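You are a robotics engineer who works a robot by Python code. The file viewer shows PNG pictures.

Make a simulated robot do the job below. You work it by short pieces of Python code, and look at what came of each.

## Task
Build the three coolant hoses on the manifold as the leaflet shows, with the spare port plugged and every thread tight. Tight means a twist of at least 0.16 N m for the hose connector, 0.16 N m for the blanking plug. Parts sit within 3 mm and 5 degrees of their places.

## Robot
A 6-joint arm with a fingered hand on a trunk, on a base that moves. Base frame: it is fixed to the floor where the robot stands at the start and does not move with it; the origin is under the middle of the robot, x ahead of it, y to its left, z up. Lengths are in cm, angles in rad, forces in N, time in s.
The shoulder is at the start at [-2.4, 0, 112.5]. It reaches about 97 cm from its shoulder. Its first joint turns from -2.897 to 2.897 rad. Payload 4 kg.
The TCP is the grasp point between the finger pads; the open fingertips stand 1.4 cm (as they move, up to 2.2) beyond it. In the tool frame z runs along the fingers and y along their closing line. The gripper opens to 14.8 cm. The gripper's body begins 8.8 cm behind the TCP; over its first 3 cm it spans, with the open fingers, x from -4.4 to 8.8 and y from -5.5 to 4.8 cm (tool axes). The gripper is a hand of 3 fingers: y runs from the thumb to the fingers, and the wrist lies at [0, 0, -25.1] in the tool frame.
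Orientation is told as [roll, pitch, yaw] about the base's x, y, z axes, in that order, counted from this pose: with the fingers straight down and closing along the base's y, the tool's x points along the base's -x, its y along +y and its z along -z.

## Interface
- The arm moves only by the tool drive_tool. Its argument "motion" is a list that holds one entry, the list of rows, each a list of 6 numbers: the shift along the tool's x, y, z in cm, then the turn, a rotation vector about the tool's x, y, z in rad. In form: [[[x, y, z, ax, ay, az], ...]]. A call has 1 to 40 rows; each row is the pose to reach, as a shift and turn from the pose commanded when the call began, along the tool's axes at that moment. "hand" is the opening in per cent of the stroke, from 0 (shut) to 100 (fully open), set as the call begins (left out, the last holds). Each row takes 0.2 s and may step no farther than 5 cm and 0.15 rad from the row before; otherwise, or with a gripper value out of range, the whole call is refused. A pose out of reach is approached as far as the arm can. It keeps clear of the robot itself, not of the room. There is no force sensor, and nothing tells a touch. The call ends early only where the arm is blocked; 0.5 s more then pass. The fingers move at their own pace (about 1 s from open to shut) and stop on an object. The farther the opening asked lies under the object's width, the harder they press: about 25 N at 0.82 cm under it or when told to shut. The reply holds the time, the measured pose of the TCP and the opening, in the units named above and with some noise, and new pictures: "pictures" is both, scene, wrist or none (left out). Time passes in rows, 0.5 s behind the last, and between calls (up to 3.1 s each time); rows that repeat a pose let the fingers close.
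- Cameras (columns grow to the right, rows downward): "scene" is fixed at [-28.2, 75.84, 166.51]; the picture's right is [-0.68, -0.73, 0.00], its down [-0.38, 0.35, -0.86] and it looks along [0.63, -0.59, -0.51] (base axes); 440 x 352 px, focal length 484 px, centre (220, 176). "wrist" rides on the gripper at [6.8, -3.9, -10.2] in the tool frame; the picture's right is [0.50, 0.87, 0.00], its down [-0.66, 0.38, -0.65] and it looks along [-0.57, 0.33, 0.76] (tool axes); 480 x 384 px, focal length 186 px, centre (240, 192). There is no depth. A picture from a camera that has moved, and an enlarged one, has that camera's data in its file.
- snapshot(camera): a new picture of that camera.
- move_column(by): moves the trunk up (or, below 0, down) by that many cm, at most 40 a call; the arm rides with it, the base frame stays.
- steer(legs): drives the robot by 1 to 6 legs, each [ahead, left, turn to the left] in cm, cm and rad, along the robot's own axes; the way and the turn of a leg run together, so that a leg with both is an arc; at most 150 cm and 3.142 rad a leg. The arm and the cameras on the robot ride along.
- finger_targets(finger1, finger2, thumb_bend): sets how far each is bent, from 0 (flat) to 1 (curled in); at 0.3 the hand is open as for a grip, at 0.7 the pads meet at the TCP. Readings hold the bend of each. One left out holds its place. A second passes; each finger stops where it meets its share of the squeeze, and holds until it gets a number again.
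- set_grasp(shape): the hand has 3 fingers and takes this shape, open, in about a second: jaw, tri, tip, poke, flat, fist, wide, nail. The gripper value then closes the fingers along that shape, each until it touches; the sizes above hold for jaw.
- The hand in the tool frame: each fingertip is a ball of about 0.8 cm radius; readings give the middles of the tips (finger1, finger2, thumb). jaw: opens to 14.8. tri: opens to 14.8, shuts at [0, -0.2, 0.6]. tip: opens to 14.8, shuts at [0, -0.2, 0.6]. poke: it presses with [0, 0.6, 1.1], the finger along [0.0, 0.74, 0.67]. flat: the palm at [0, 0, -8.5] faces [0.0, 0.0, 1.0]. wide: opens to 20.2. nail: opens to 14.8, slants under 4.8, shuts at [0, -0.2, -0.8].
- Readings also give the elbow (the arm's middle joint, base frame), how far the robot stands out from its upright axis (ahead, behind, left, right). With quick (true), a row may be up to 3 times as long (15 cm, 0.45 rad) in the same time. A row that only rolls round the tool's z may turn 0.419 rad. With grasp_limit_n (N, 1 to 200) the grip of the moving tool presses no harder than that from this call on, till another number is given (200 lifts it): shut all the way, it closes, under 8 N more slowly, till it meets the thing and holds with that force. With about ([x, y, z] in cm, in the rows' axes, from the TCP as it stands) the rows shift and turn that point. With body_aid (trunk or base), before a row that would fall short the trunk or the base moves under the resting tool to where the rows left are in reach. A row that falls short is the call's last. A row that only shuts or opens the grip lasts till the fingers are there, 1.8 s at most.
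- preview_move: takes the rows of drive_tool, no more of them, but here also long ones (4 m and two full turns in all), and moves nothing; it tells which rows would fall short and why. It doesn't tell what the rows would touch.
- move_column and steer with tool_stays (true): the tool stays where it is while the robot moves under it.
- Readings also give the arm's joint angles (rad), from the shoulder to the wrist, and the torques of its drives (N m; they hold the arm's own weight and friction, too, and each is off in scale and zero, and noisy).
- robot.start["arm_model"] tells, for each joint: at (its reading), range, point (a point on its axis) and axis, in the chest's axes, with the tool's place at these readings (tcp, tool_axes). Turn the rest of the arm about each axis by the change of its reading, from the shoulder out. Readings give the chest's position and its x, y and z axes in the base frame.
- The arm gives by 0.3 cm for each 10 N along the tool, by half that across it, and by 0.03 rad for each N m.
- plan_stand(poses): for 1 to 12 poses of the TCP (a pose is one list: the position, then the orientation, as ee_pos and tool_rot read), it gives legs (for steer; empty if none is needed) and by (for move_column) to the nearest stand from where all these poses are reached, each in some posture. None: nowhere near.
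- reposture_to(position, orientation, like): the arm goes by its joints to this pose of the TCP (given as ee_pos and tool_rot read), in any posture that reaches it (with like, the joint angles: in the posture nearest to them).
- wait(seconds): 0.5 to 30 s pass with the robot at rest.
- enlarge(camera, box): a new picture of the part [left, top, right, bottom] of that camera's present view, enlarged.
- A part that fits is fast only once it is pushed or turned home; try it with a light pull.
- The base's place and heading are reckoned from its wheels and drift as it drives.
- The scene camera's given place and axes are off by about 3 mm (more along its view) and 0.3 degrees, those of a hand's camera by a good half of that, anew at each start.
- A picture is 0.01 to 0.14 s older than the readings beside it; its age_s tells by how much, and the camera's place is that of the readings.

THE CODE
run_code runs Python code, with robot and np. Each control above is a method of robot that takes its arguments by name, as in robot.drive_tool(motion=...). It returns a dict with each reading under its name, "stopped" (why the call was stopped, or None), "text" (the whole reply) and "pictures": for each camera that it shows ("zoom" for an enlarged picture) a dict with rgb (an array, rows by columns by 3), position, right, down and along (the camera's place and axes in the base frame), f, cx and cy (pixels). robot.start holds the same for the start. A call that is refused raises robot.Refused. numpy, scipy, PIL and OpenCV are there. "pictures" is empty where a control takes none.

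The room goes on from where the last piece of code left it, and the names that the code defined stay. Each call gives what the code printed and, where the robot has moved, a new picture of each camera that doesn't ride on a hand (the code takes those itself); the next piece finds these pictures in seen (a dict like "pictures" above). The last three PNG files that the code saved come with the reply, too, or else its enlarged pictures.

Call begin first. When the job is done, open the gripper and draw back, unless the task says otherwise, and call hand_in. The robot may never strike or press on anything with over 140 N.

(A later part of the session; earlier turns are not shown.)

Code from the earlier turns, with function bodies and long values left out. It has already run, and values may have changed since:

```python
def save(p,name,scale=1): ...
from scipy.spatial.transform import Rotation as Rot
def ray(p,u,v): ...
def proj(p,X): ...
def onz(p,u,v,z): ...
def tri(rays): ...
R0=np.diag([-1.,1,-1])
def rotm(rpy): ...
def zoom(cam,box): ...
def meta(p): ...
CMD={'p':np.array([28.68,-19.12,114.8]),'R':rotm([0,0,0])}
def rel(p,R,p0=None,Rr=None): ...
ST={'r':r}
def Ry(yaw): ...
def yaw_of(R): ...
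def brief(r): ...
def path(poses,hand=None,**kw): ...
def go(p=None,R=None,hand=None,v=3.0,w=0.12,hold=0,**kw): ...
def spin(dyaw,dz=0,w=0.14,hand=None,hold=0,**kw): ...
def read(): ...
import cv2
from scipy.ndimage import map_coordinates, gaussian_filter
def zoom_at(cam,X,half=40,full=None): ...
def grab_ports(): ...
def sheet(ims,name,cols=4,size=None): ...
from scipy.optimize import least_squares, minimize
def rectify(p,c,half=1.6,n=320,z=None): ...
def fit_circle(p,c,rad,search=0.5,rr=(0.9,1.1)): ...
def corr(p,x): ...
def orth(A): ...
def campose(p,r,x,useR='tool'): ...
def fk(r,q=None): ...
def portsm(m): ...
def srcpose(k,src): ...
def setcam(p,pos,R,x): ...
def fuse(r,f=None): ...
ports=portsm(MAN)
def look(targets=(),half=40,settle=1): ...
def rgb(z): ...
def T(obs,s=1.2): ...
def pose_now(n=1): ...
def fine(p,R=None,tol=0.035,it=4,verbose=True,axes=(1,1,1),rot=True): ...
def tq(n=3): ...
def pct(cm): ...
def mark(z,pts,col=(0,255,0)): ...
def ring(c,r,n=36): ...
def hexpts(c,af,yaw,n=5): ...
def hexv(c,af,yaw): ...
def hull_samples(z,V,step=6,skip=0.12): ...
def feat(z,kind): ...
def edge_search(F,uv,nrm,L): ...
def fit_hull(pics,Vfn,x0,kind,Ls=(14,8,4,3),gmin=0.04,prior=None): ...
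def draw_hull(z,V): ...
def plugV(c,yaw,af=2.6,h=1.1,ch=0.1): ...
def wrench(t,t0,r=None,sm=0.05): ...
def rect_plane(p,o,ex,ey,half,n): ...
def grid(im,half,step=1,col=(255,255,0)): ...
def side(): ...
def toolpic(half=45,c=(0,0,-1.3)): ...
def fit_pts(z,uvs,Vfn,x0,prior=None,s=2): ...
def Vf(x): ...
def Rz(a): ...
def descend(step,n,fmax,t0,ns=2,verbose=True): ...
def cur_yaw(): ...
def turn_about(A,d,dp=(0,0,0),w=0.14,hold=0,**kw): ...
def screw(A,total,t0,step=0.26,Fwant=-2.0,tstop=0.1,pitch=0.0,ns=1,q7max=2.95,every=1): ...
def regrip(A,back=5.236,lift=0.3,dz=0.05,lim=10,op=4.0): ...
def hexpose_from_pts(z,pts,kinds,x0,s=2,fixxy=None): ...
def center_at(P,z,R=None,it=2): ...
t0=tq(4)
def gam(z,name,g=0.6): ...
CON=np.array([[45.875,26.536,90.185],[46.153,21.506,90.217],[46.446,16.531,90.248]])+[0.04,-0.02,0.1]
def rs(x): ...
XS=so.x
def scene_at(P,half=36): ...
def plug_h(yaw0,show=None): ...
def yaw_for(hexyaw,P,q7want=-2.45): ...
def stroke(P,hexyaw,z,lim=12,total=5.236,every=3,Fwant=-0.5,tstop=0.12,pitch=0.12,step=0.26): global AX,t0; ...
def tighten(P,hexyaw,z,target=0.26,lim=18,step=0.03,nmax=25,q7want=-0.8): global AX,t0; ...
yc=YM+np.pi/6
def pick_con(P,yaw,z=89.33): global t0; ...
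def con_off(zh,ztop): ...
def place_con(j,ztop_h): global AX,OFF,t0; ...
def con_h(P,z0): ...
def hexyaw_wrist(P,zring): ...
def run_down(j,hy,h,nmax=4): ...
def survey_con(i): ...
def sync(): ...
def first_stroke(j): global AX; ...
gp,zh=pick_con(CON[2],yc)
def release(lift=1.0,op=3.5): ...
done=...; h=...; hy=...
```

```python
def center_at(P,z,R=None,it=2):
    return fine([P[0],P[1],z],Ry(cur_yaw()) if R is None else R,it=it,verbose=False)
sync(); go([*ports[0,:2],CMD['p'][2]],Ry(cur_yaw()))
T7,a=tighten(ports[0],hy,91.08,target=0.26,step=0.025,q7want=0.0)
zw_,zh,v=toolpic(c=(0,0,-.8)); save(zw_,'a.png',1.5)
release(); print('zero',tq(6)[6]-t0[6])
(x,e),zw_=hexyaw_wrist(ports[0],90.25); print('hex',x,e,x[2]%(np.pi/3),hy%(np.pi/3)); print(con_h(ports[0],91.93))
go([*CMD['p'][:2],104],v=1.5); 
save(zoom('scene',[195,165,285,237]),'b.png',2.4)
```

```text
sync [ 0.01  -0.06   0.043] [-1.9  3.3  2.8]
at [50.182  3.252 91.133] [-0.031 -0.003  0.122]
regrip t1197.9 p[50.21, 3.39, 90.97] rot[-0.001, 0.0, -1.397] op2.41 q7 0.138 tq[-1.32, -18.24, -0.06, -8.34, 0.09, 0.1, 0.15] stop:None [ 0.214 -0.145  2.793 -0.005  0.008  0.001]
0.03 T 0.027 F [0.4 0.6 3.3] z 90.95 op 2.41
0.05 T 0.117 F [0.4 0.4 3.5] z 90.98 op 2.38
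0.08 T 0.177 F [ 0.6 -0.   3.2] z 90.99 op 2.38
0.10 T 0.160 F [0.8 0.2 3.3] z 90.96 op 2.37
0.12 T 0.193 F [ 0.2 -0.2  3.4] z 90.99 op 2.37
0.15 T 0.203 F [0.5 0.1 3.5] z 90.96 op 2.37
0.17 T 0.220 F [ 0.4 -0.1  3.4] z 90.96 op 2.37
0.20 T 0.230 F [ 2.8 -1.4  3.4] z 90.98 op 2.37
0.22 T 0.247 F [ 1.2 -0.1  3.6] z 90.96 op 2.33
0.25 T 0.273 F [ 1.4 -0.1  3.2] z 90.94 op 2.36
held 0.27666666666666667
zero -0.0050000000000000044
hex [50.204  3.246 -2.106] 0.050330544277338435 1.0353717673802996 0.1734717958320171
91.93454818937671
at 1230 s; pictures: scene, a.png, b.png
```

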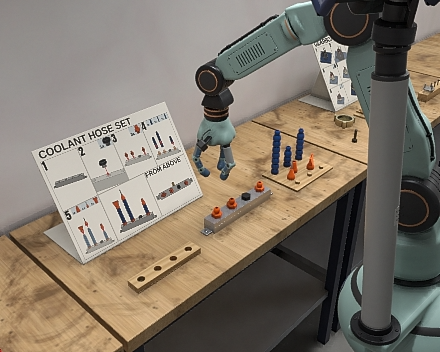

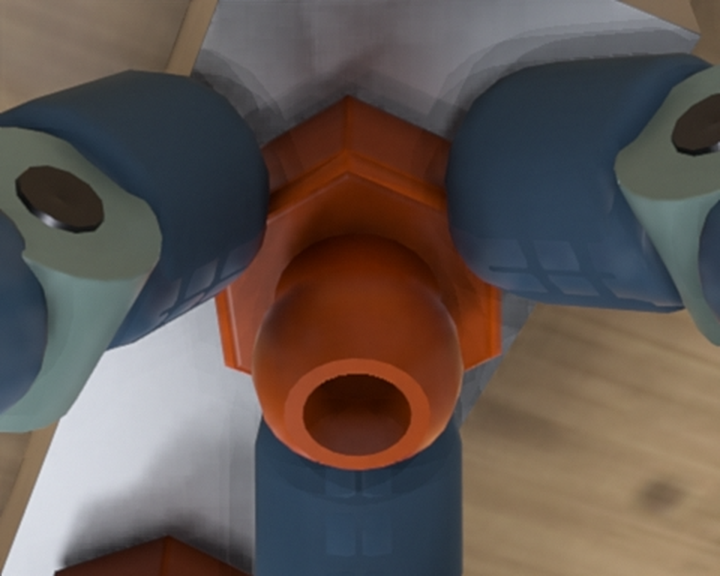

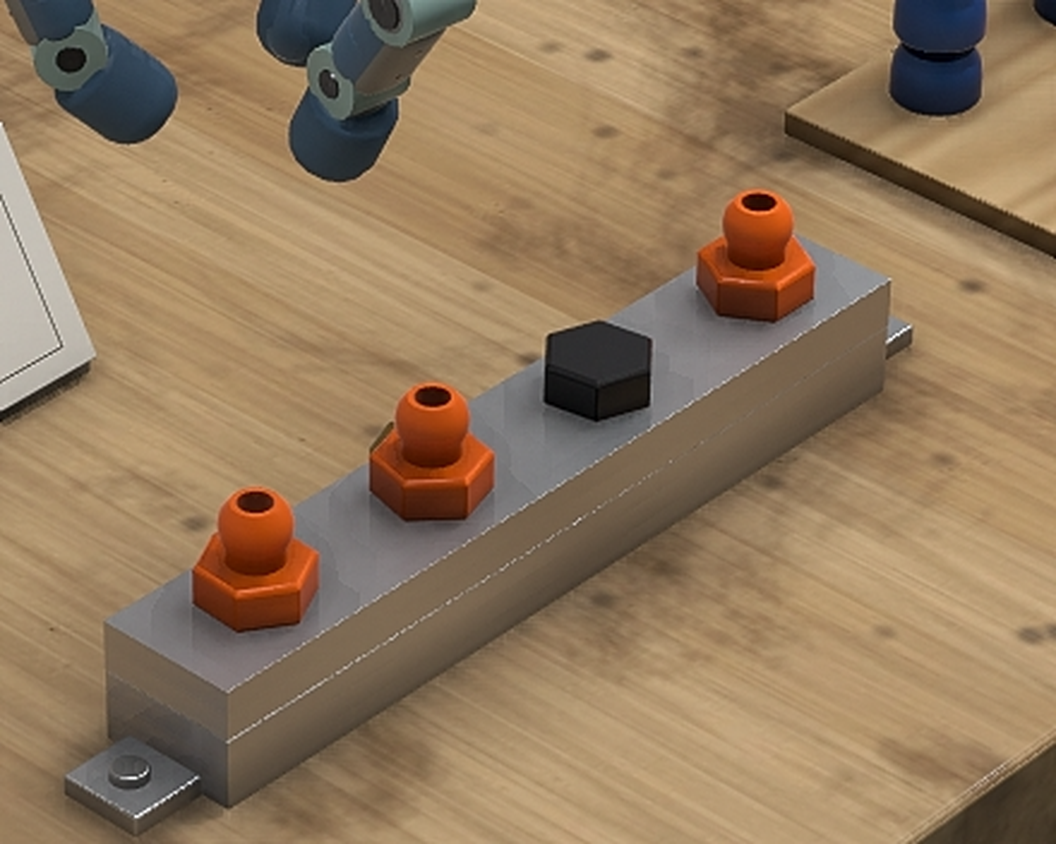

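```python
go([*CMD['p'][:2],112],v=2,hand=100); sync()
go([54,-36,112],Ry(cur_yaw()),v=3)
TR=dict(h7=[58.5,-29.8,94],h3=[58.85,-36.2,90],h5=[59.2,-42.9,92],nn=[52.55,-30.7,89],nr=[54.7,-34.85,88.5],nf=[52.8,-40.75,88.5])
HV=[]
for p,yw in [([54,-36,108],-1.4),([54,-36,108],-0.4),([54,-36,108],-2.6),([54,-36,108],-3.6)]:
    go(p,Ry(yw),w=0.14); HV.append(look(list(map(np.array,TR.values())),48)); print(brief(ST['r']))
sheet([v['full']['rgb'] for v in HV],'a.png',2,(720,576))
ZTRAY=corr(zoom('scene',[255,120,340,195]),XS); save(ZTRAY,'b.png',2.5)
```

```text
sync [ 0.    -0.047 -0.046] [-5.6  0.1 -3.1]
t1236.4 p[53.99, -35.91, 107.73] rot[0.0, 0.005, -1.401] op14.78 q7 -0.723 tq[0.29, -18.58, -0.25, -10.34, 0.1, 0.19, 0.17] stop:None
t1238.8 p[54.03, -35.71, 107.78] rot[0.01, 0.007, -0.406] op14.78 q7 -1.721 tq[0.28, -18.68, -0.17, -10.35, 0.08, 0.14, 0.18] stop:None
t1242.8 p[54.06, -35.69, 107.79] rot[-0.001, 0.003, -2.599] op14.78 q7 0.476 tq[0.36, -18.59, -0.15, -10.29, 0.13, 0.13, 0.06] stop:None
t1245.2 p[54.05, -35.67, 107.81] rot[-0.006, -0.007, 2.685] op14.78 q7 1.477 tq[0.33, -18.74, -0.13, -10.35, 0.13, 0.09, 0.09] stop:None
at 1245 s; pictures: scene, a.png, b.png
```

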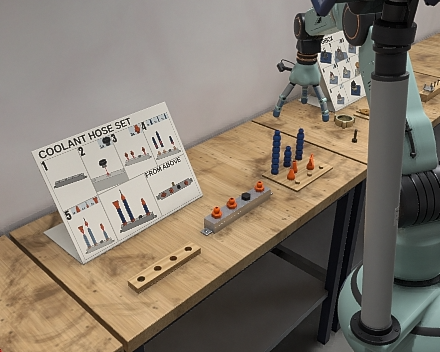

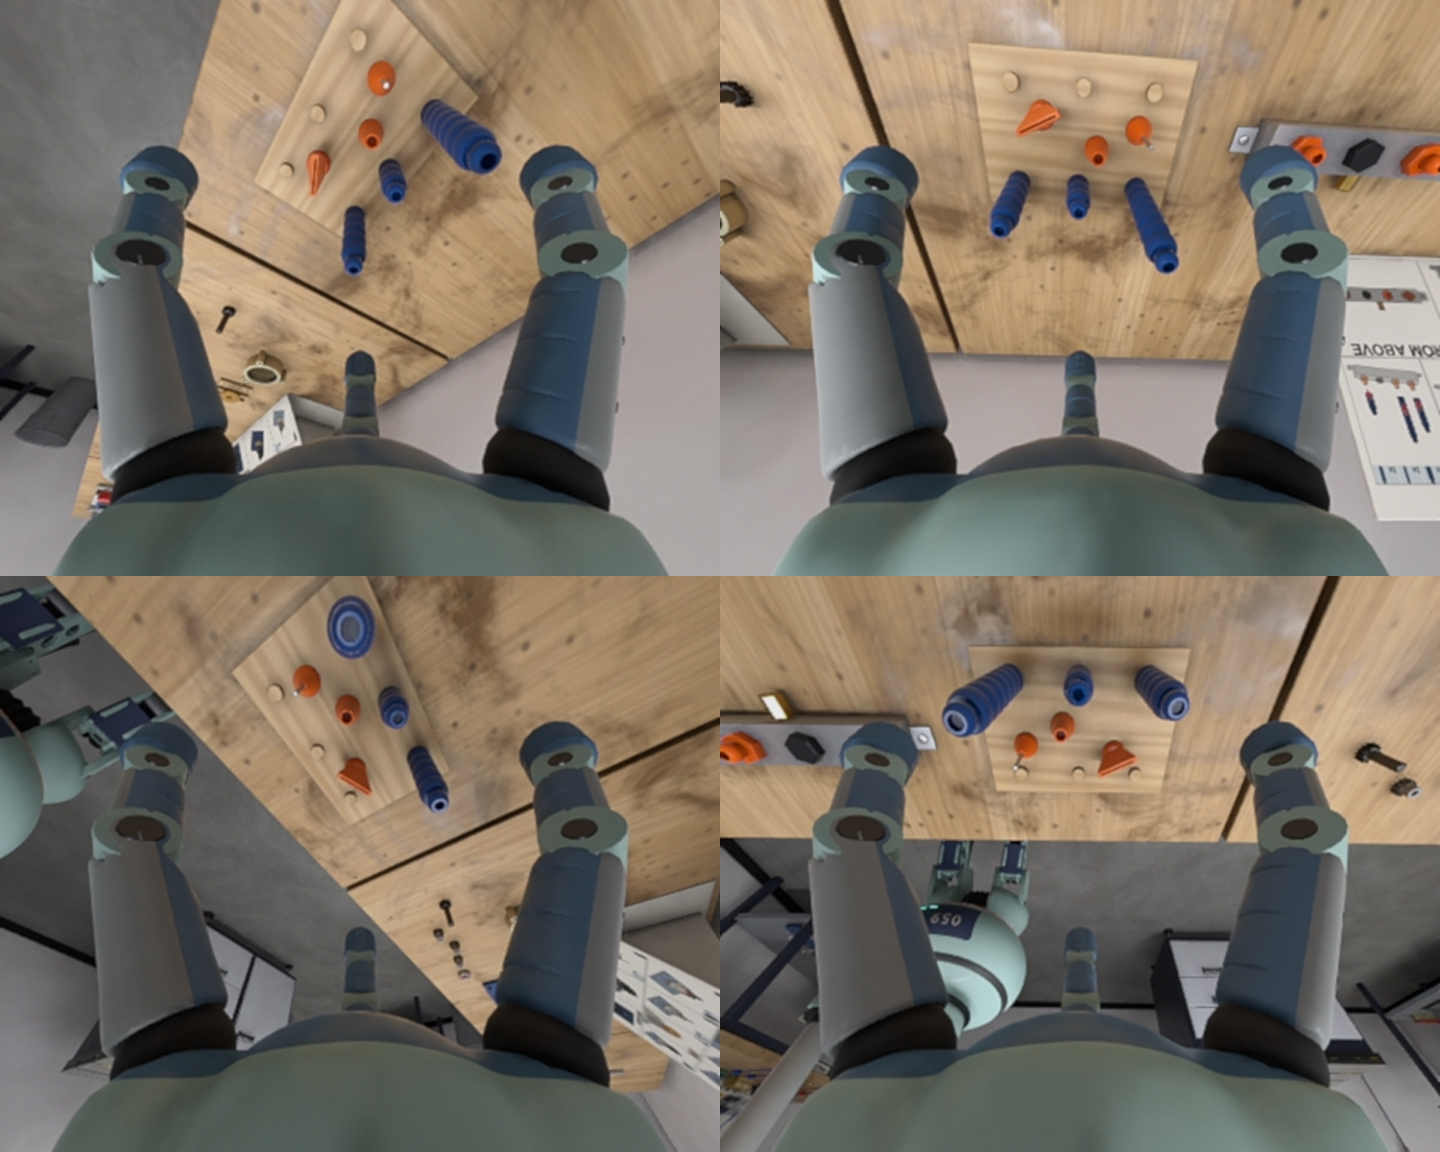

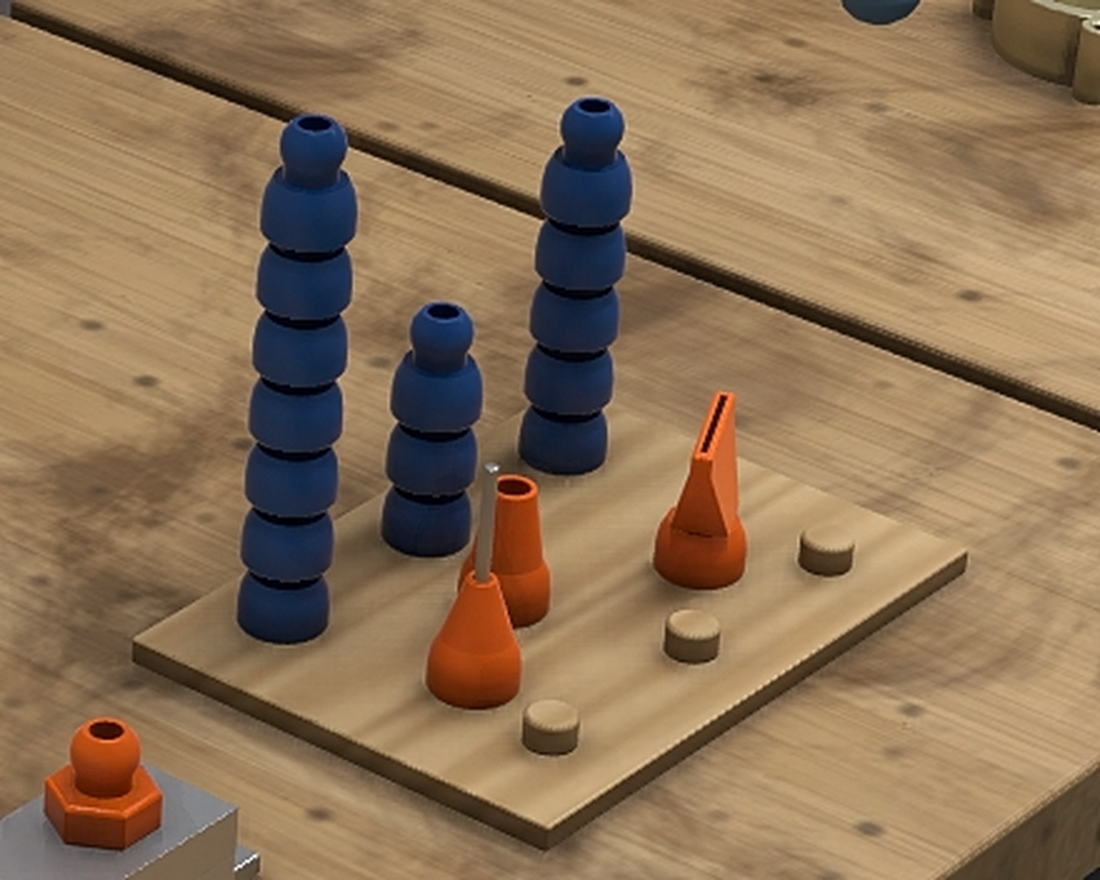

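```python
tops={'h7':[(314,124),(486,157),(1166-720,266),(349,626-576),(956-720,719-576)],
'h3':[(443,312),(396,195),(1078-720,212),(398,716-576),(1080-720,692-576)],
'h5':[(594,106),(353,268),(1000-720,230),(439,804-576),(1177-720,707-576)],
'nr':[(515,485),(371,141),(1098-720,158),(346,717-576),(1062-720,734-576)],
'nn':[(491,467),(386,85),(1150-720,146),(296,694-576),(1017-720,768-576)]}
TOP={}
for k,u in tops.items():
    rays=[ray(ZTRAY,u[0][0]/2.5,u[0][1]/2.5)]+[ray(HV[i]['full'],u[i+1][0]/1.5,u[i+1][1]/1.5) for i in range(4)]
    TOP[k],e=tri(rays); print(k,TOP[k],e, tri(rays[1:])[0])
print('board',tri([ray(ZTRAY,133/2.5,641/2.5),ray(HV[0]['full'],478/1.5,96/1.5),ray(HV[3]['full'],(969-720)/1.5,(647-576)/1.5)]))
print('board',tri([ray(ZTRAY,547/2.5,829/2.5),ray(HV[1]['full'],(1197-720)/1.5,62/1.5),ray(HV[3]['full'],(997-720)/1.5,(792-576)/1.5),ray(HV[2]['full'],233/1.5,(672-576)/1.5)]))
sheet([rgb(v['z'][j]) for j in (3,4,5) for v in HV],'a.png',4,(400,320))
```

```text
h7 [ 57.465 -28.867 101.51 ] [0.178, 0.229, 0.148, 0.121, 0.099] [ 57.484 -28.813 101.257]
h3 [ 57.872 -35.402  93.495] [0.166, 0.115, 0.108, 0.177, 0.152] [ 57.924 -35.43   93.051]
h5 [ 58.152 -41.814  97.613] [0.128, 0.119, 0.056, 0.06, 0.07] [ 58.174 -41.891  97.396]
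nr [ 53.79  -33.966  90.288] [0.142, 0.118, 0.1, 0.135, 0.195] [ 53.777 -33.976  89.795]
nn [ 51.63  -30.128  93.247] [0.144, 0.074, 0.151, 0.064, 0.071] [ 51.578 -30.109  92.962]
board (array([ 59.631, -25.277,  86.428]), [0.057, 0.106, 0.092])
board (array([ 45.836, -26.108,  86.531]), [0.043, 0.071, 0.137, 0.102])
at 1245 s; pictures: a.png
```

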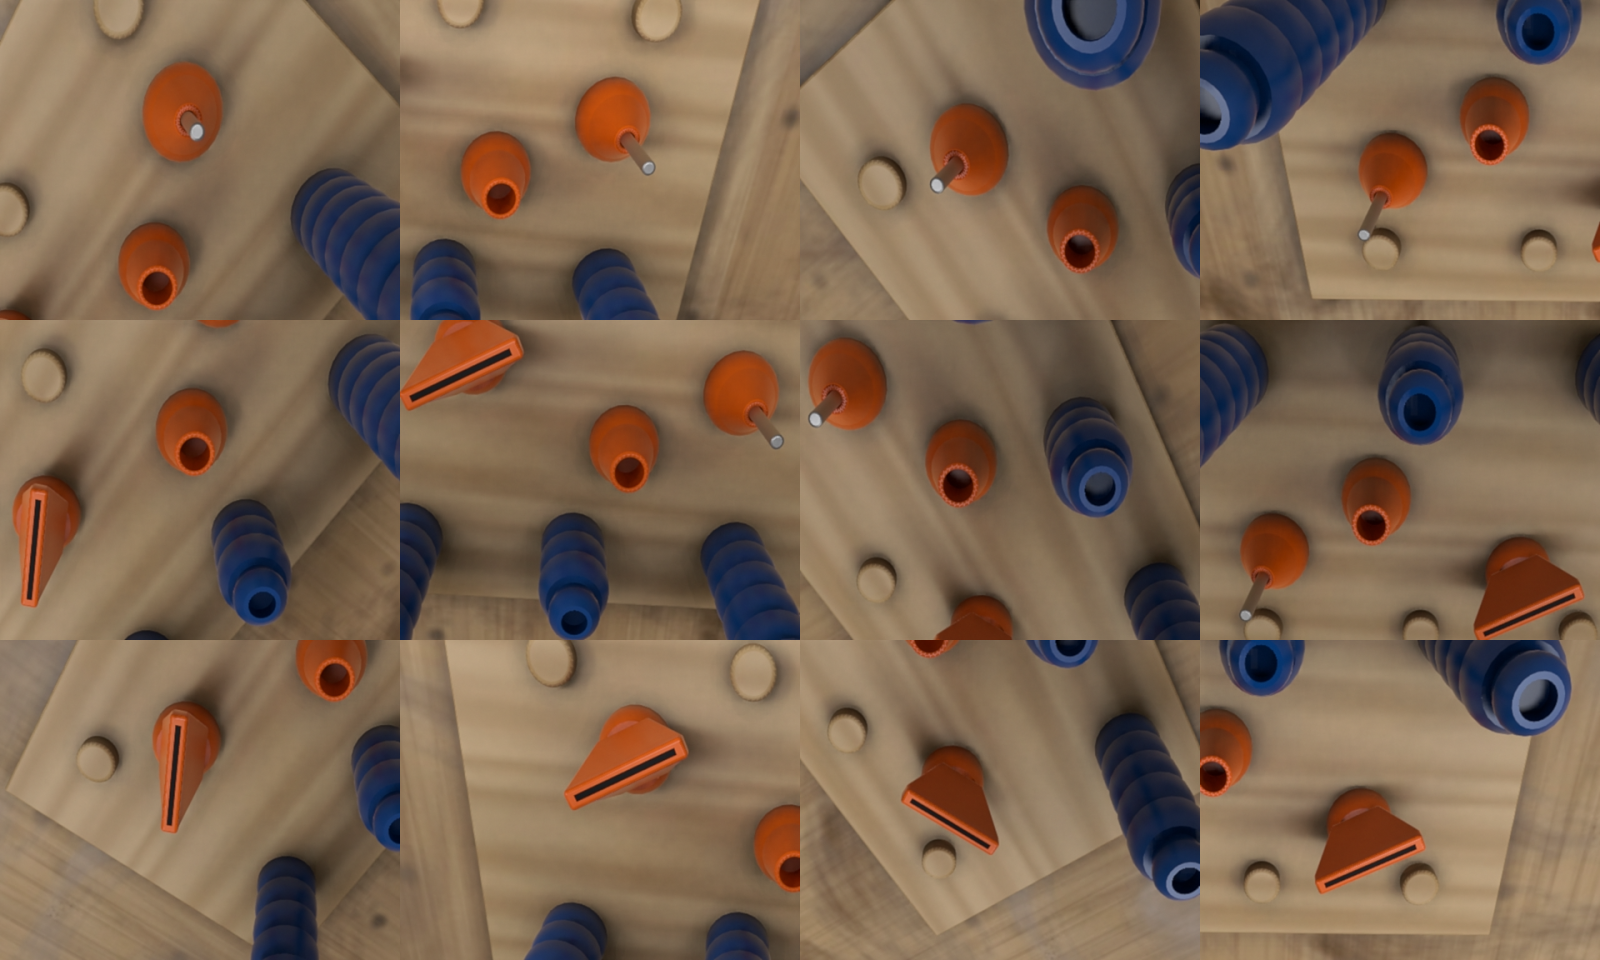

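```python
def side_view(z,P,half=2.5,n=500):
    d=np.array(P)-z['position']; d[2]=0; d/=np.linalg.norm(d); ex=np.array([d[1],-d[0],0])
    return rect_plane(z,np.array(P,float),ex,np.array([0,0,-1.]),half,n)
ims=[]
for P in ([*TOP['h7'][:2],99.5],[*TOP['h7'][:2],88.5],[*TOP['nn'][:2],89.5],[*TOP['nr'][:2],88.5],[52,-39.8,88.5],[*ports[3,:2],90.5]):
    z=scene_at(np.array(P),20); ims.append(grid(side_view(z,P,3,540),3,0.5))
sheet(ims,'a.png',3)
```

```text
at 1245 s; pictures: a.png
```

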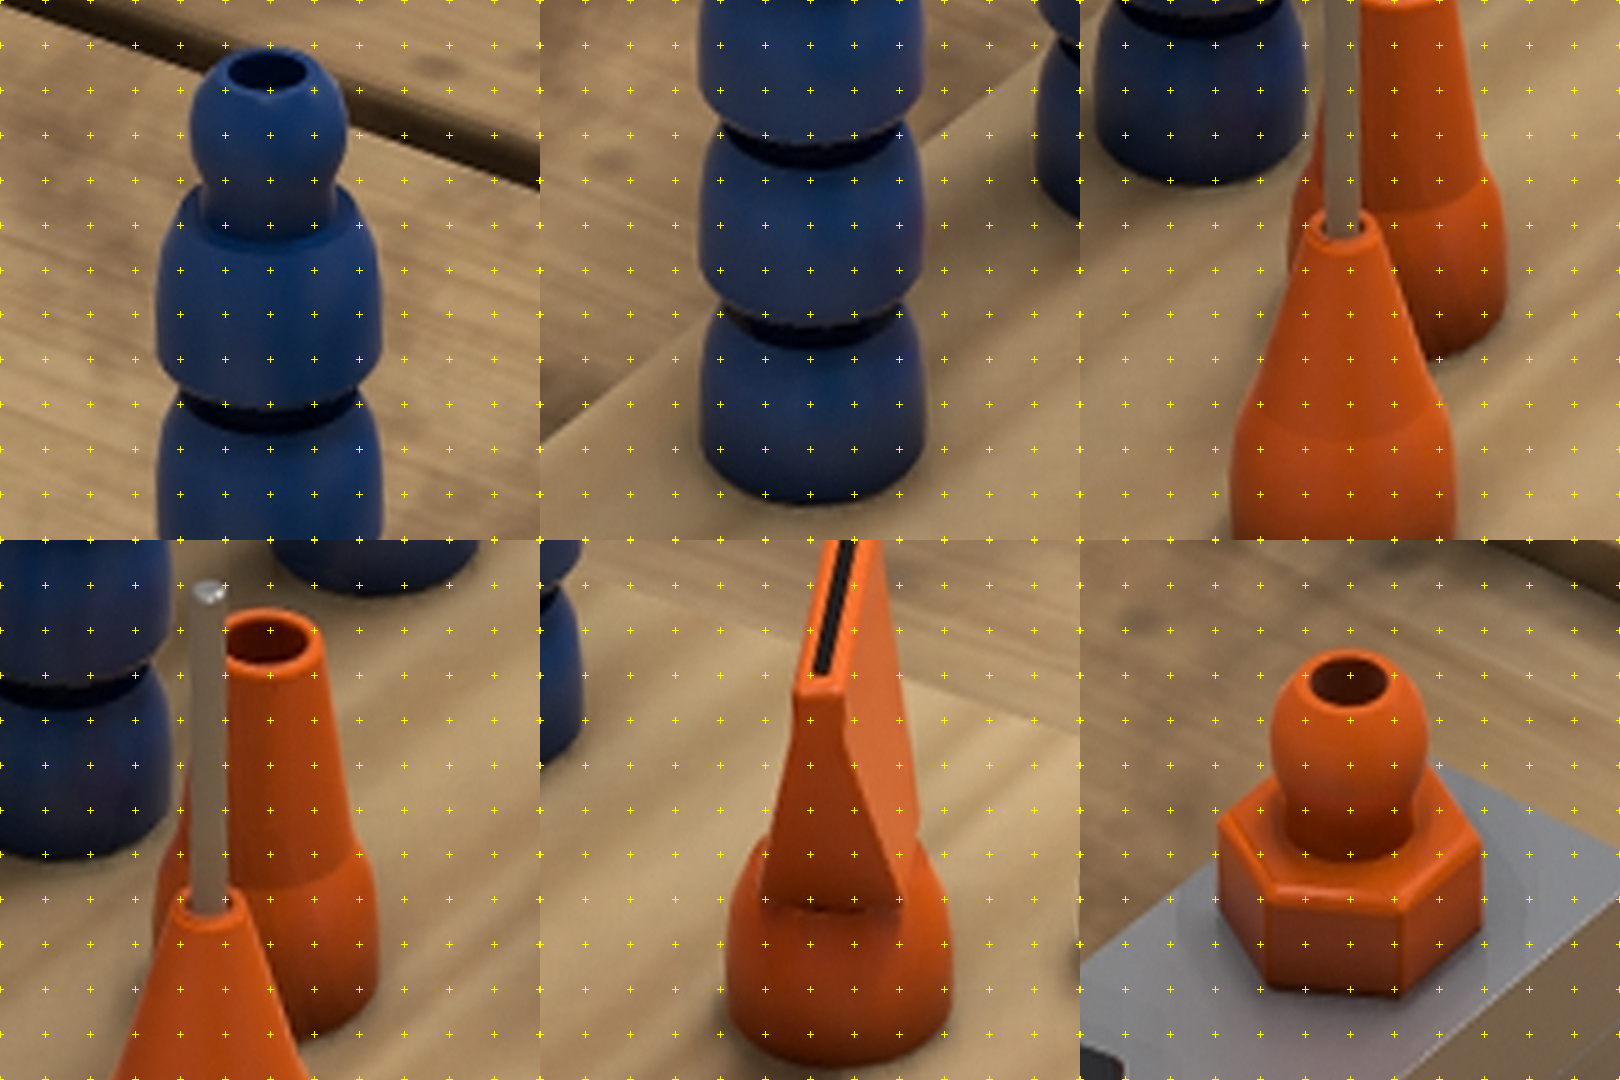

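```python
from scipy.spatial import cKDTree
LINK=[(0,1.19),(0.15,1.23),(0.4,1.255),(0.7,1.24),(1.0,1.18),(1.3,1.07),(1.6,0.9),(1.62,0.75)]
def hose_prof(n):
    pr=[]
    for k in range(n):
        pr+=[(z+2*k,r) for z,r in LINK]
        if k<n-1: pr+=[(2*k+1.99,0.78)]
    z0=2*(n-1)+2.45
    pr+=[(z0-0.55,0.72)]+[(z0+t,np.sqrt(0.88**2-t*t)) for t in np.linspace(-0.5,0.63,9)]
    return pr
def rev_model(pr,na=72,dz=0.08):
    pr=np.array(pr); rings=[]
    for (z0,r0),(z1,r1) in zip(pr[:-1],pr[1:]):
        for t in np.linspace(0,1,max(1,int(np.hypot(z1-z0,r1-r0)/dz)),endpoint=False): rings.append(ring([0,0,z0+t*(z1-z0)],r0+t*(r1-r0),na))
    rings.append(ring([0,0,pr[-1,0]],pr[-1,1],na))
    return np.array(rings)
def pose_pts(x,M,pivot=0):
    Rr=Rot.from_rotvec([x[3],x[4],0]).as_matrix()
    if len(x)>5: Rr=Rr@Rz(x[5])
    return (M-[0,0,pivot])@Rr.T+np.array(x[:3])
def contour_pts(z,M,x,pivot=0,step=4):
    W=pose_pts(x,M.reshape(-1,3),pivot); dep=((W-z['position'])@z['along']).reshape(M.shape[:2]).min(1)
    uv=proj(z,W).reshape(*M.shape[:2],2); H,Wd=z['rgb'].shape[:2]; m=np.zeros((H*2,Wd*2),np.uint8)
    for k in range(len(uv)-1):
        if dep[k]<1 or dep[k+1]<1: continue
        h=cv2.convexHull((np.clip(np.vstack([uv[k],uv[k+1]]),-5000,5000)*2*16-8).astype(np.int32)); cv2.fillConvexPoly(m,h,255,8,4)
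    cs,_=cv2.findContours(m,cv2.RETR_EXTERNAL,cv2.CHAIN_APPROX_NONE)
    if not cs: return np.zeros((0,3)),np.zeros((0,2)),np.zeros((0,2))
    c=(np.vstack([q[:,0,:] for q in cs])+0.5)/2; c=c[::step*2]
    c=c[(c[:,0]>3)&(c[:,1]>3)&(c[:,0]<Wd-3)&(c[:,1]<H-3)]
    g=gaussian_filter(m.astype(float),4); gy,gx=np.gradient(g); ij=(c*2).astype(int); n=-np.stack([gx[ij[:,1],ij[:,0]],gy[ij[:,1],ij[:,0]]],1); n/=np.linalg.norm(n,axis=1)[:,None]+1e-9
    U=uv.reshape(-1,2); d,i=cKDTree(U).query(c,k=12); s=((U[i]-c[:,None])*n[:,None]).sum(2)-0.15*d; i=i[np.arange(len(c)),s.argmax(1)]
    return M.reshape(-1,3)[i],U[i],n
def fit_rev(pics,M,x0,kind,pivot=0,Ls=(12,6,3,2.5),gmin=0.08,prior=None,wts=None,inside=None,zr=None):
    x=np.array(x0,float); Fs=[feat(z,kind) for z in pics]; wts=wts or [1]*len(pics)
    inside={'blue':0.85,'orange':0.9}[kind] if inside is None else inside
    for L in Ls:
        D=[]
        for z,F in zip(pics,Fs):
            X,uv,n=contour_pts(z,M,x,pivot)
            if len(X)==0: D.append((X,n,uv)); continue
            e,g,ok=edge_search(F,uv,n,L); pin=e-3*n-.5; ok&=(g>gmin)&(map_coordinates(F,[pin[:,1],pin[:,0]],order=1,mode='nearest')>inside)
            if zr: ok&=(X[:,2]>=zr[0])&(X[:,2]<=zr[1])
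            D.append((X[ok],n[ok],e[ok]))
        def rs(x):
            o=[((proj(z,pose_pts(x,X,pivot))-e)*n).sum(1)*w_ for z,(X,n,e),w_ in zip(pics,D,wts) if len(X)]
            if prior is not None: o.append(np.array(prior(x),float))
            return np.concatenate(o)
        s=least_squares(rs,x,loss='soft_l1',f_scale=1.0,x_scale=[.1,.1,.1,.01,.01,.05][:len(x)]); x=s.x
    return x,round(float(np.median(np.abs(s.fun))),2),[len(d[0]) for d in D]
def draw_rev(z,M,x,pivot=0):
    X,uv,n=contour_pts(z,M,x,pivot,step=6)
    return mark(z,pose_pts(x,X,pivot)) if len(X) else rgb(z)
HM={n:rev_model(hose_prof(n)) for n in (3,5,7)}
HP={}
ims=[]
for j,(k,n) in enumerate((('h7',7),('h3',3),('h5',5))):
    zsn=scene_at(np.array([*TOP[k][:2],87+n]),36)
    pics=[zsn]+[v['z'][j] for v in HV]
    x,e,cnt=fit_rev(pics,HM[n],[*TOP[k][:2],86.55,0,0],'blue',wts=[2,1,1,1,1]); print(k,x,e,cnt); HP[n]=x
    ims+=[cv2.resize(draw_rev(z,HM[n],x),(400,320)) for z in pics[:4]]
sheet(ims,'a.png',4)
```

```text
h7 [ 57.287 -28.543  86.48    0.032   0.016] 0.74 [15, 13, 14, 1, 10]
h3 [ 57.797 -35.393  86.557  -0.003  -0.003] 0.5 [14, 13, 14, 3, 2]
h5 [ 57.372 -42.511  86.683  -0.082   0.073] 0.55 [12, 10, 9, 9, 2]
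at 1245 s; pictures: a.png
```

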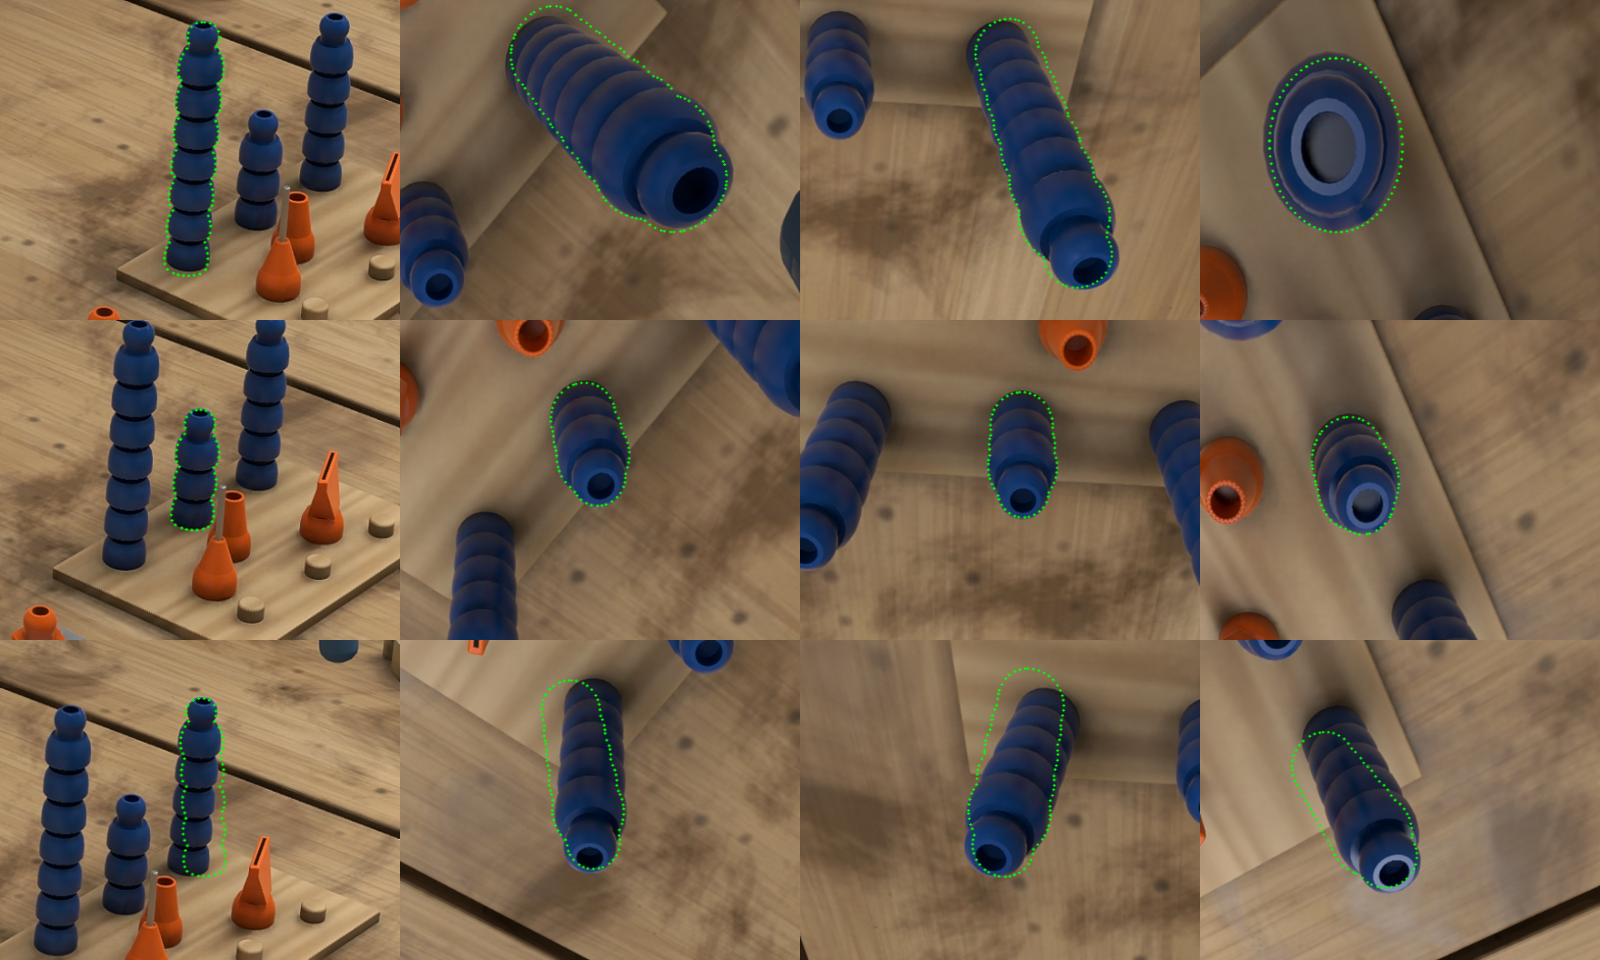

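```python
def feat(z,kind):
    im=np.asarray(z['rgb']).astype(float)
    if kind=='dark': return gaussian_filter(-np.log(im[...,0]+10),1.0)
    s=im.sum(2)+30
    if kind=='orange': return gaussian_filter((im[...,0]-im[...,1])/s*4,1.0)
    if kind=='blue': return gaussian_filter((im[...,2]-im[...,1])/s*3 - 0.25*np.log(s/150),1.0)
ims=[];ZS={}
for j,(k,n) in enumerate((('h7',7),('h3',3),('h5',5))):
    zsn=scene_at(np.array([*TOP[k][:2],87+n]),36); ZS[n]=zsn
    pics=[zsn]+[v['z'][j] for v in HV]
    x,e,cnt=fit_rev(pics,HM[n],[*TOP[k][:2],86.55,0,0],'blue',wts=[2,1,1,1,1],inside=0.05,gmin=0.05); print(k,x,e,cnt); HP[n]=x
    ims+=[cv2.resize(draw_rev(z,HM[n],x),(400,320)) for z in pics[:4]]
sheet(ims,'a.png',4)
F=feat(ZS[7],'blue'); F2=feat(HV[1]['z'][0],'blue'); F3=feat(zw_,'blue')
sheet([cv2.cvtColor(cv2.resize(np.clip((f+0.7)*140,0,255).astype(np.uint8),(480,384)),cv2.COLOR_GRAY2RGB) for f in (F,F2,F3)],'b.png',3)
```

```text
h7 [ 57.452 -28.9    86.621  -0.002  -0.001] 0.91 [150, 96, 156, 117, 98]
h3 [ 57.844 -35.403  86.596  -0.004  -0.008] 0.48 [78, 63, 66, 51, 67]
h5 [ 58.144 -41.85   86.585   0.005   0.003] 0.61 [111, 126, 116, 81, 68]
at 1245 s; pictures: a.png, b.png
```

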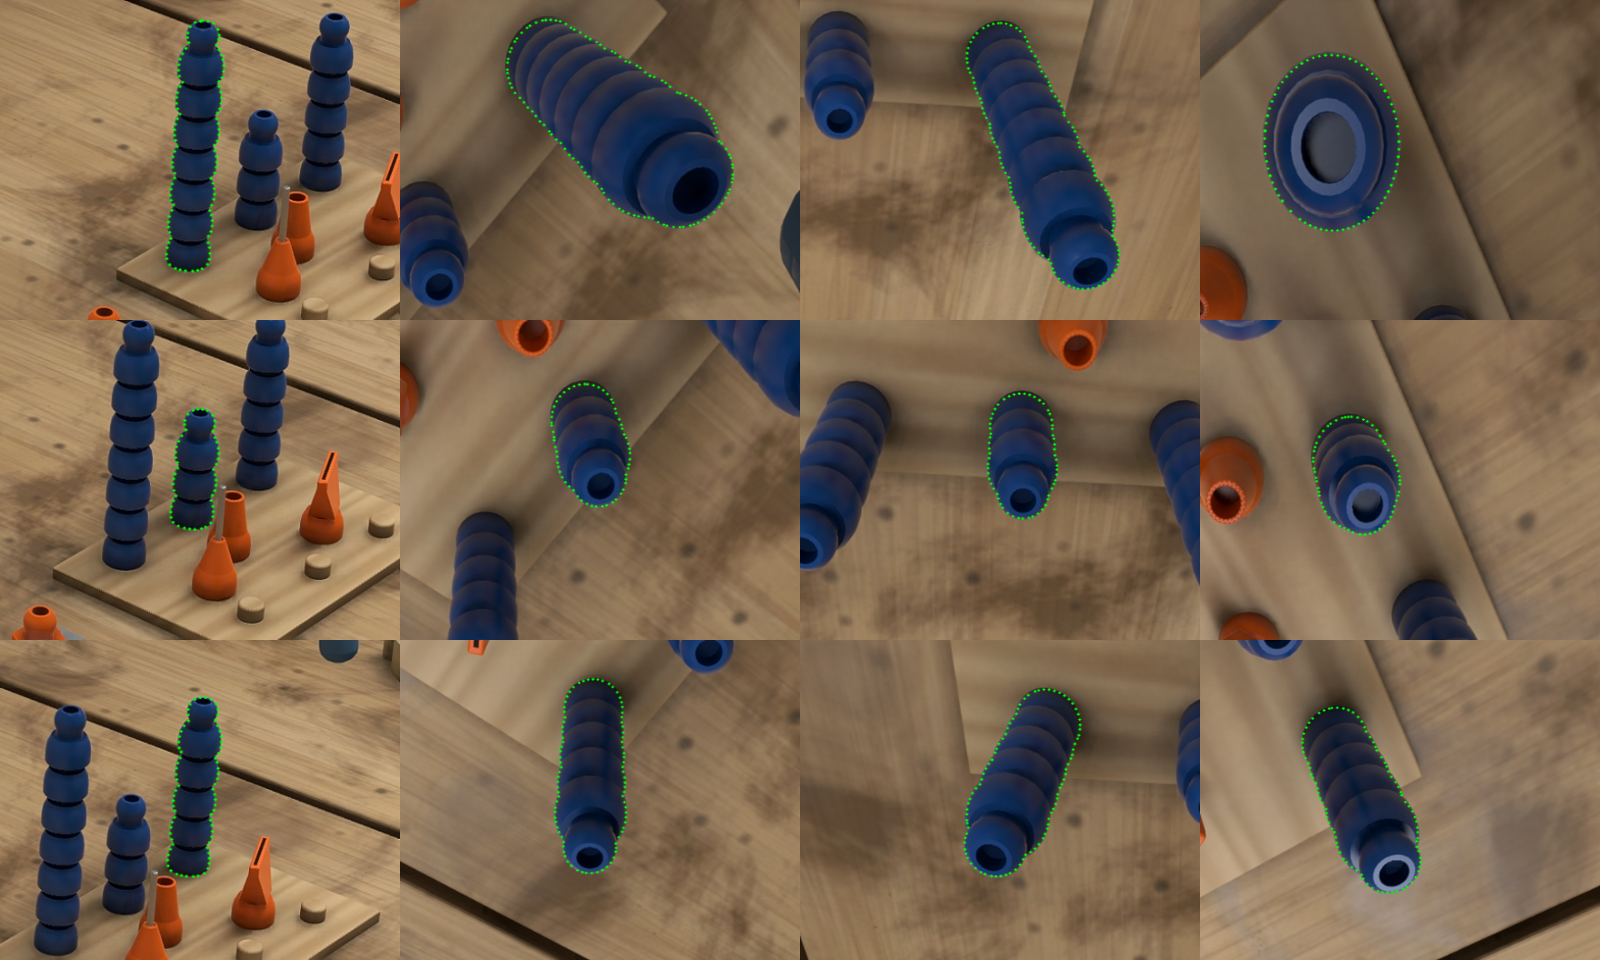

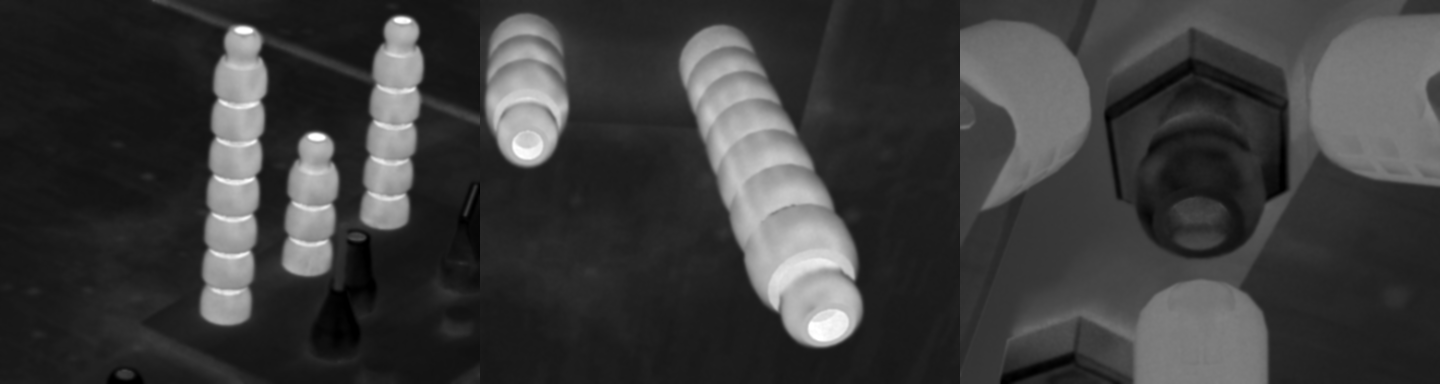

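```python
sync(); go([56,-40,108],Ry(cur_yaw()))
yh=-0.436
spin((yh-cur_yaw())%(2*np.pi),w=0.145)
H5=np.array([58.16,-41.87,86.6])
go([*H5[:2],106],Ry(yh),hand=pct(4.2)); go([*H5[:2],100.5],v=1.5)
pos,R=fine([*H5[:2],100.5],Ry(yh),it=2); print(brief(ST['r']))
zw_,zh,v=toolpic(60,c=(0,0,-4))
zsn=scene_at(H5+[0,0,7],40)
x,e,cnt=fit_rev([zw_,zsn],HM[5],[*H5,0,0],'blue',wts=[1,2],inside=0.05,gmin=0.05,prior=lambda x:[x[3]*3000,x[4]*3000,(x[2]-86.6)*100]); print(x,e,cnt,v['pos'])
sheet([draw_rev(zw_,HM[5],x),cv2.resize(draw_rev(zsn,HM[5],x),(480,384))],'a.png',2,(720,576))
```

```text
sync [ 0.03   0.151 -0.201] [8.4 4.  1.4]
  err [-0.026  0.072 -0.011] [2.6 2.6 1.3]
  err [0.098 0.027 0.049] [1.9 2.5 1.1]
  err [-0.012 -0.028 -0.014] [2.3 2.3 1.1]
t1256.8 p[58.19, -41.91, 100.53] rot[-0.001, -0.002, -0.438] op4.14 q7 -1.728 tq[0.75, -22.11, -0.13, -10.23, 0.06, 0.12, 0.14] stop:None
[ 58.205 -41.91   86.581  -0.      0.   ] 0.56 [107, 92] [ 58.172 -41.845 100.514]
at 1257 s; pictures: scene, a.png
```

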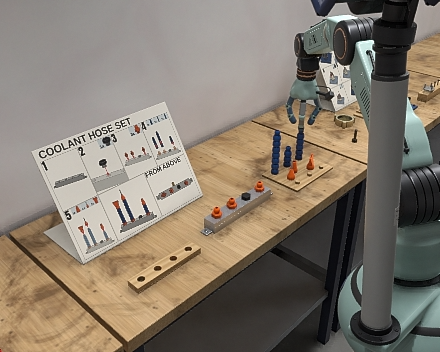

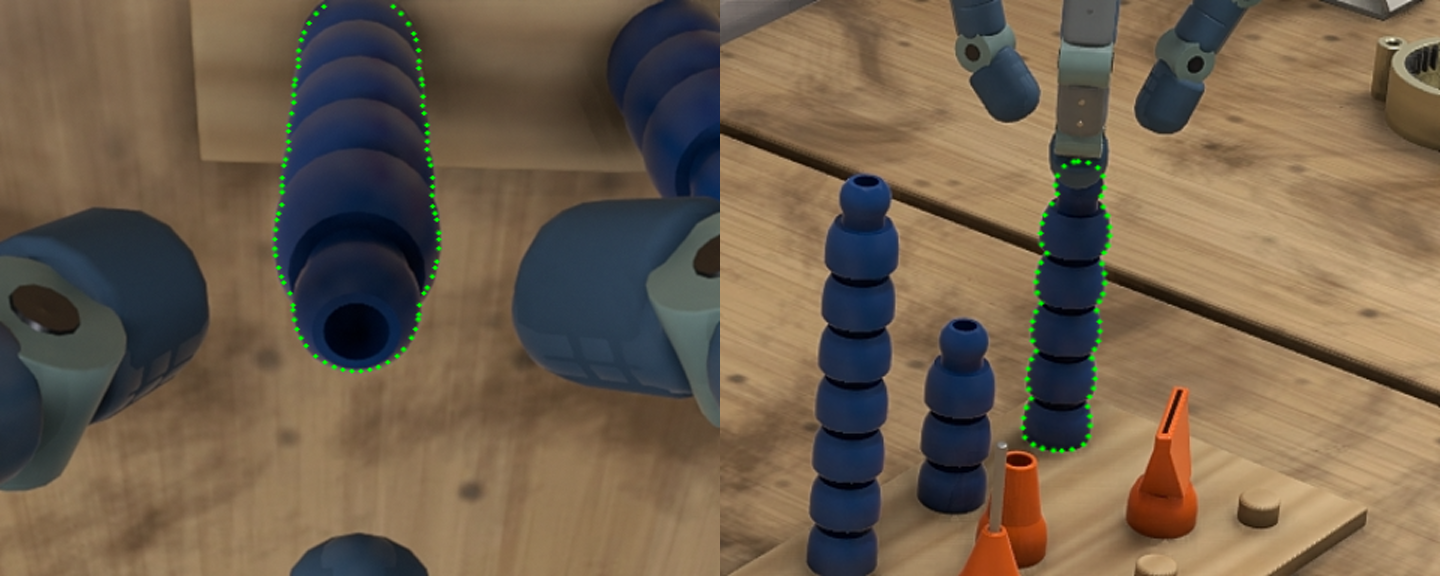

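```python
H5=np.array([58.19,-41.89,86.59])
go([*(CMD['p'][:2]+[0.02,-0.04]),94],v=1.2,hand=pct(3.8)); print(brief(ST['r']))
go(CMD['p']+[0,0,-3.6],v=0.8); pos,R=fine([*H5[:2],90.3],Ry(yh),it=2)
t0=tq(4)
save(zoom_at('scene',H5+[0,0,7],40),'b.png',2)
pos,F=descend(0.15,10,1.0,t0)
zw_,zh,v=toolpic(80,c=(0,0,0.5)); save(zw_,'a.png',2)
```

```text
t1258.9 p[58.24, -41.86, 93.89] rot[-0.001, -0.002, -0.438] op3.87 q7 -1.73 tq[0.47, -23.3, -0.17, -9.68, 0.1, 0.03, 0.14] stop:None
  err [-0.015  0.054 -0.129] [1.6 1.9 2.1]
  err [-0.018  0.059 -0.134] [1.6 1.9 2.1]
  err [-0.09  -0.09   0.082] [1.5 1.4 2.2]
90.04 [ 58.287 -41.796  89.998] [-0.042 -0.044 -0.01  -0.003] 3.87
89.89 [ 58.321 -41.838  89.988] [-0.164  0.089  0.172  0.003] 3.87
89.74 [ 58.293 -41.815  89.73 ] [-0.035 -0.051  0.035  0.002] 3.87
89.59 [ 58.299 -41.862  89.596] [-0.    -0.033 -0.029  0.005] 3.87
89.44 [ 58.273 -41.847  89.444] [-0.092  0.083  0.278  0.003] 3.87
89.29 [ 58.246 -41.88   89.361] [-0.082 -0.013  0.131  0.015] 3.87
89.14 [ 58.229 -41.89   89.171] [-0.111  0.028  0.239  0.007] 3.87
88.99 [ 58.239 -41.88   89.028] [-0.261  0.123 -1.637  0.003] 3.87
at 1278 s; pictures: scene, b.png, a.png
```

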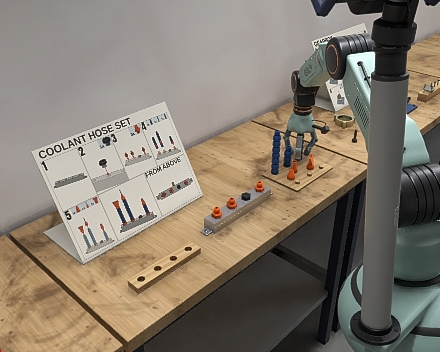

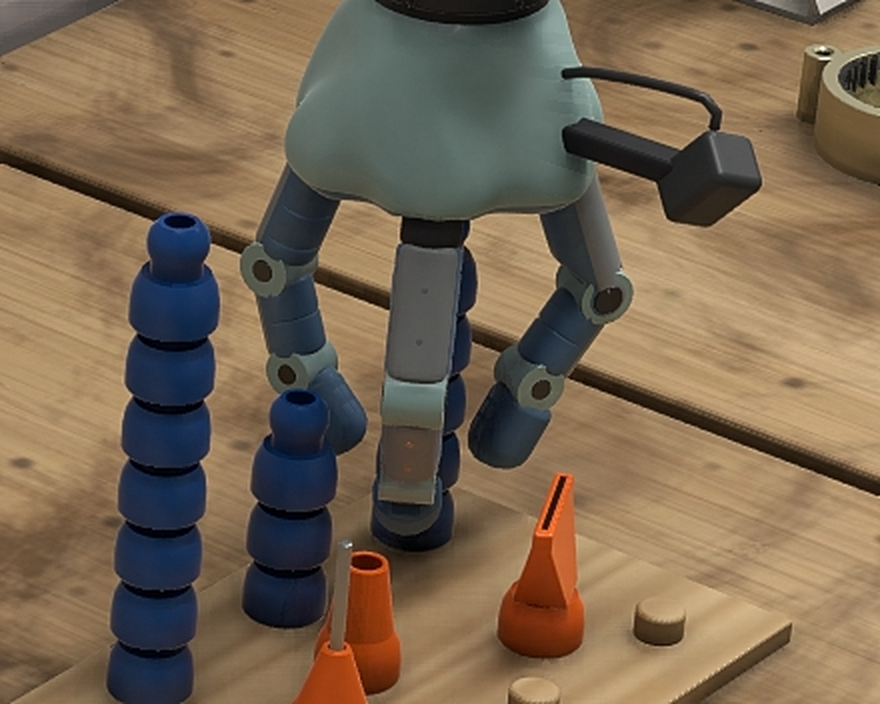

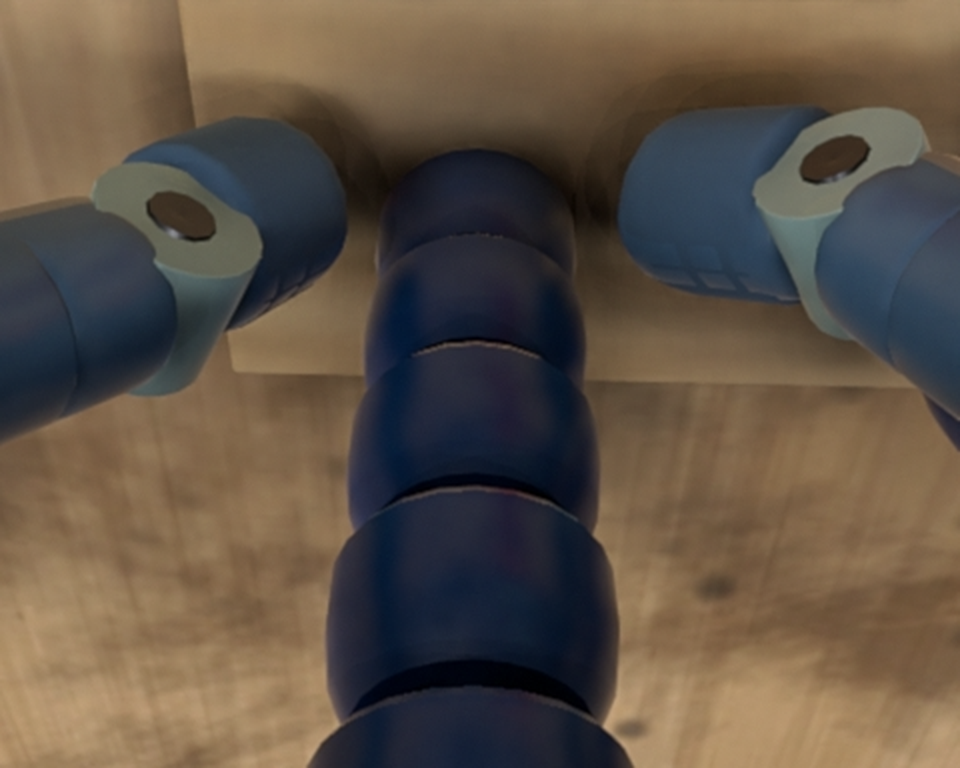

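```python
def hose_in_hand(n,x0,pivot=0,scene=True,show='a.png',c=(0,0,-0.5),half=80,zr=None):
    """hose pose in the hand frame from wrist (and scene) pictures"""
    zw_,zh,v=toolpic(half,c=c); pics=[zh]; wts=[1]
    if scene:
        Rw=v['R']@R0.T; zsn=scene_at(v['pos']+Rw@(np.array(x0[:3])+[0,0,4]),40)
        q=dict(zsn); q['position']=Rw.T@(zsn['position']-v['pos'])
        for k in ('right','down','along'): q[k]=Rw.T@zsn[k]
        pics.append(q); wts.append(1.0)
    x,e,cnt=fit_rev(pics,HM[n],x0,'blue',wts=wts,inside=0.05,gmin=0.12,Ls=(10,5,3,2.5),prior=lambda x:[(x[2]-x0[2])*30],zr=zr)
    if show: sheet([cv2.resize(draw_rev(z,HM[n],x),(480,384)) for z in pics],show,2,(720,576))
    return x,e,cnt,v
go(CMD['p']+[-0.03,0,0.04])
r=go(hand=0,hold=5,grasp_limit_n=20); print(brief(r),r['fingertips']); gp=pose_now()[0]; print(gp,wrench(tq(),t0))
for dz in (0.3,0.4,0.6,1.2):
    go(CMD['p']+[0,0,dz],v=0.2); print(pose_now()[0],wrench(tq(2),t0)[:3],ST['r']['opening'])
x,e,cnt,v=hose_in_hand(5,[0,0,-2.5,0,0],scene=False); print(x,e,cnt)
save(zoom_at('scene',H5+[0,0,5],40),'b.png',2)
```

```text
t1280.3 p[58.33, -41.74, 89.05] rot[-0.001, -0.004, -0.438] op2.06 q7 -1.731 tq[0.83, -23.02, -0.13, -9.55, 0.09, 0.12, 0.13] stop:None [[1.53, 0.81, 0.51], [-1.32, 0.83, 0.5], [-0.02, -1.77, 0.44]]
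[ 58.283 -41.866  89.083] [ 0.08  -0.116  0.243  0.003 -0.007 -0.002]
[ 58.23  -41.757  89.392] [-0.035  0.     0.638] 2.06
[ 58.205 -41.822  89.72 ] [-0.016 -0.055  0.494] 2.09
[ 58.235 -41.786  90.369] [-0.014  0.022  0.578] 2.09
[ 58.114 -41.823  91.469] [ 0.057 -0.085  0.293] 2.08
[-0.177 -0.113 -2.434  0.005  0.009] 0.55 [47]
at 1293 s; pictures: scene, a.png, b.png
```

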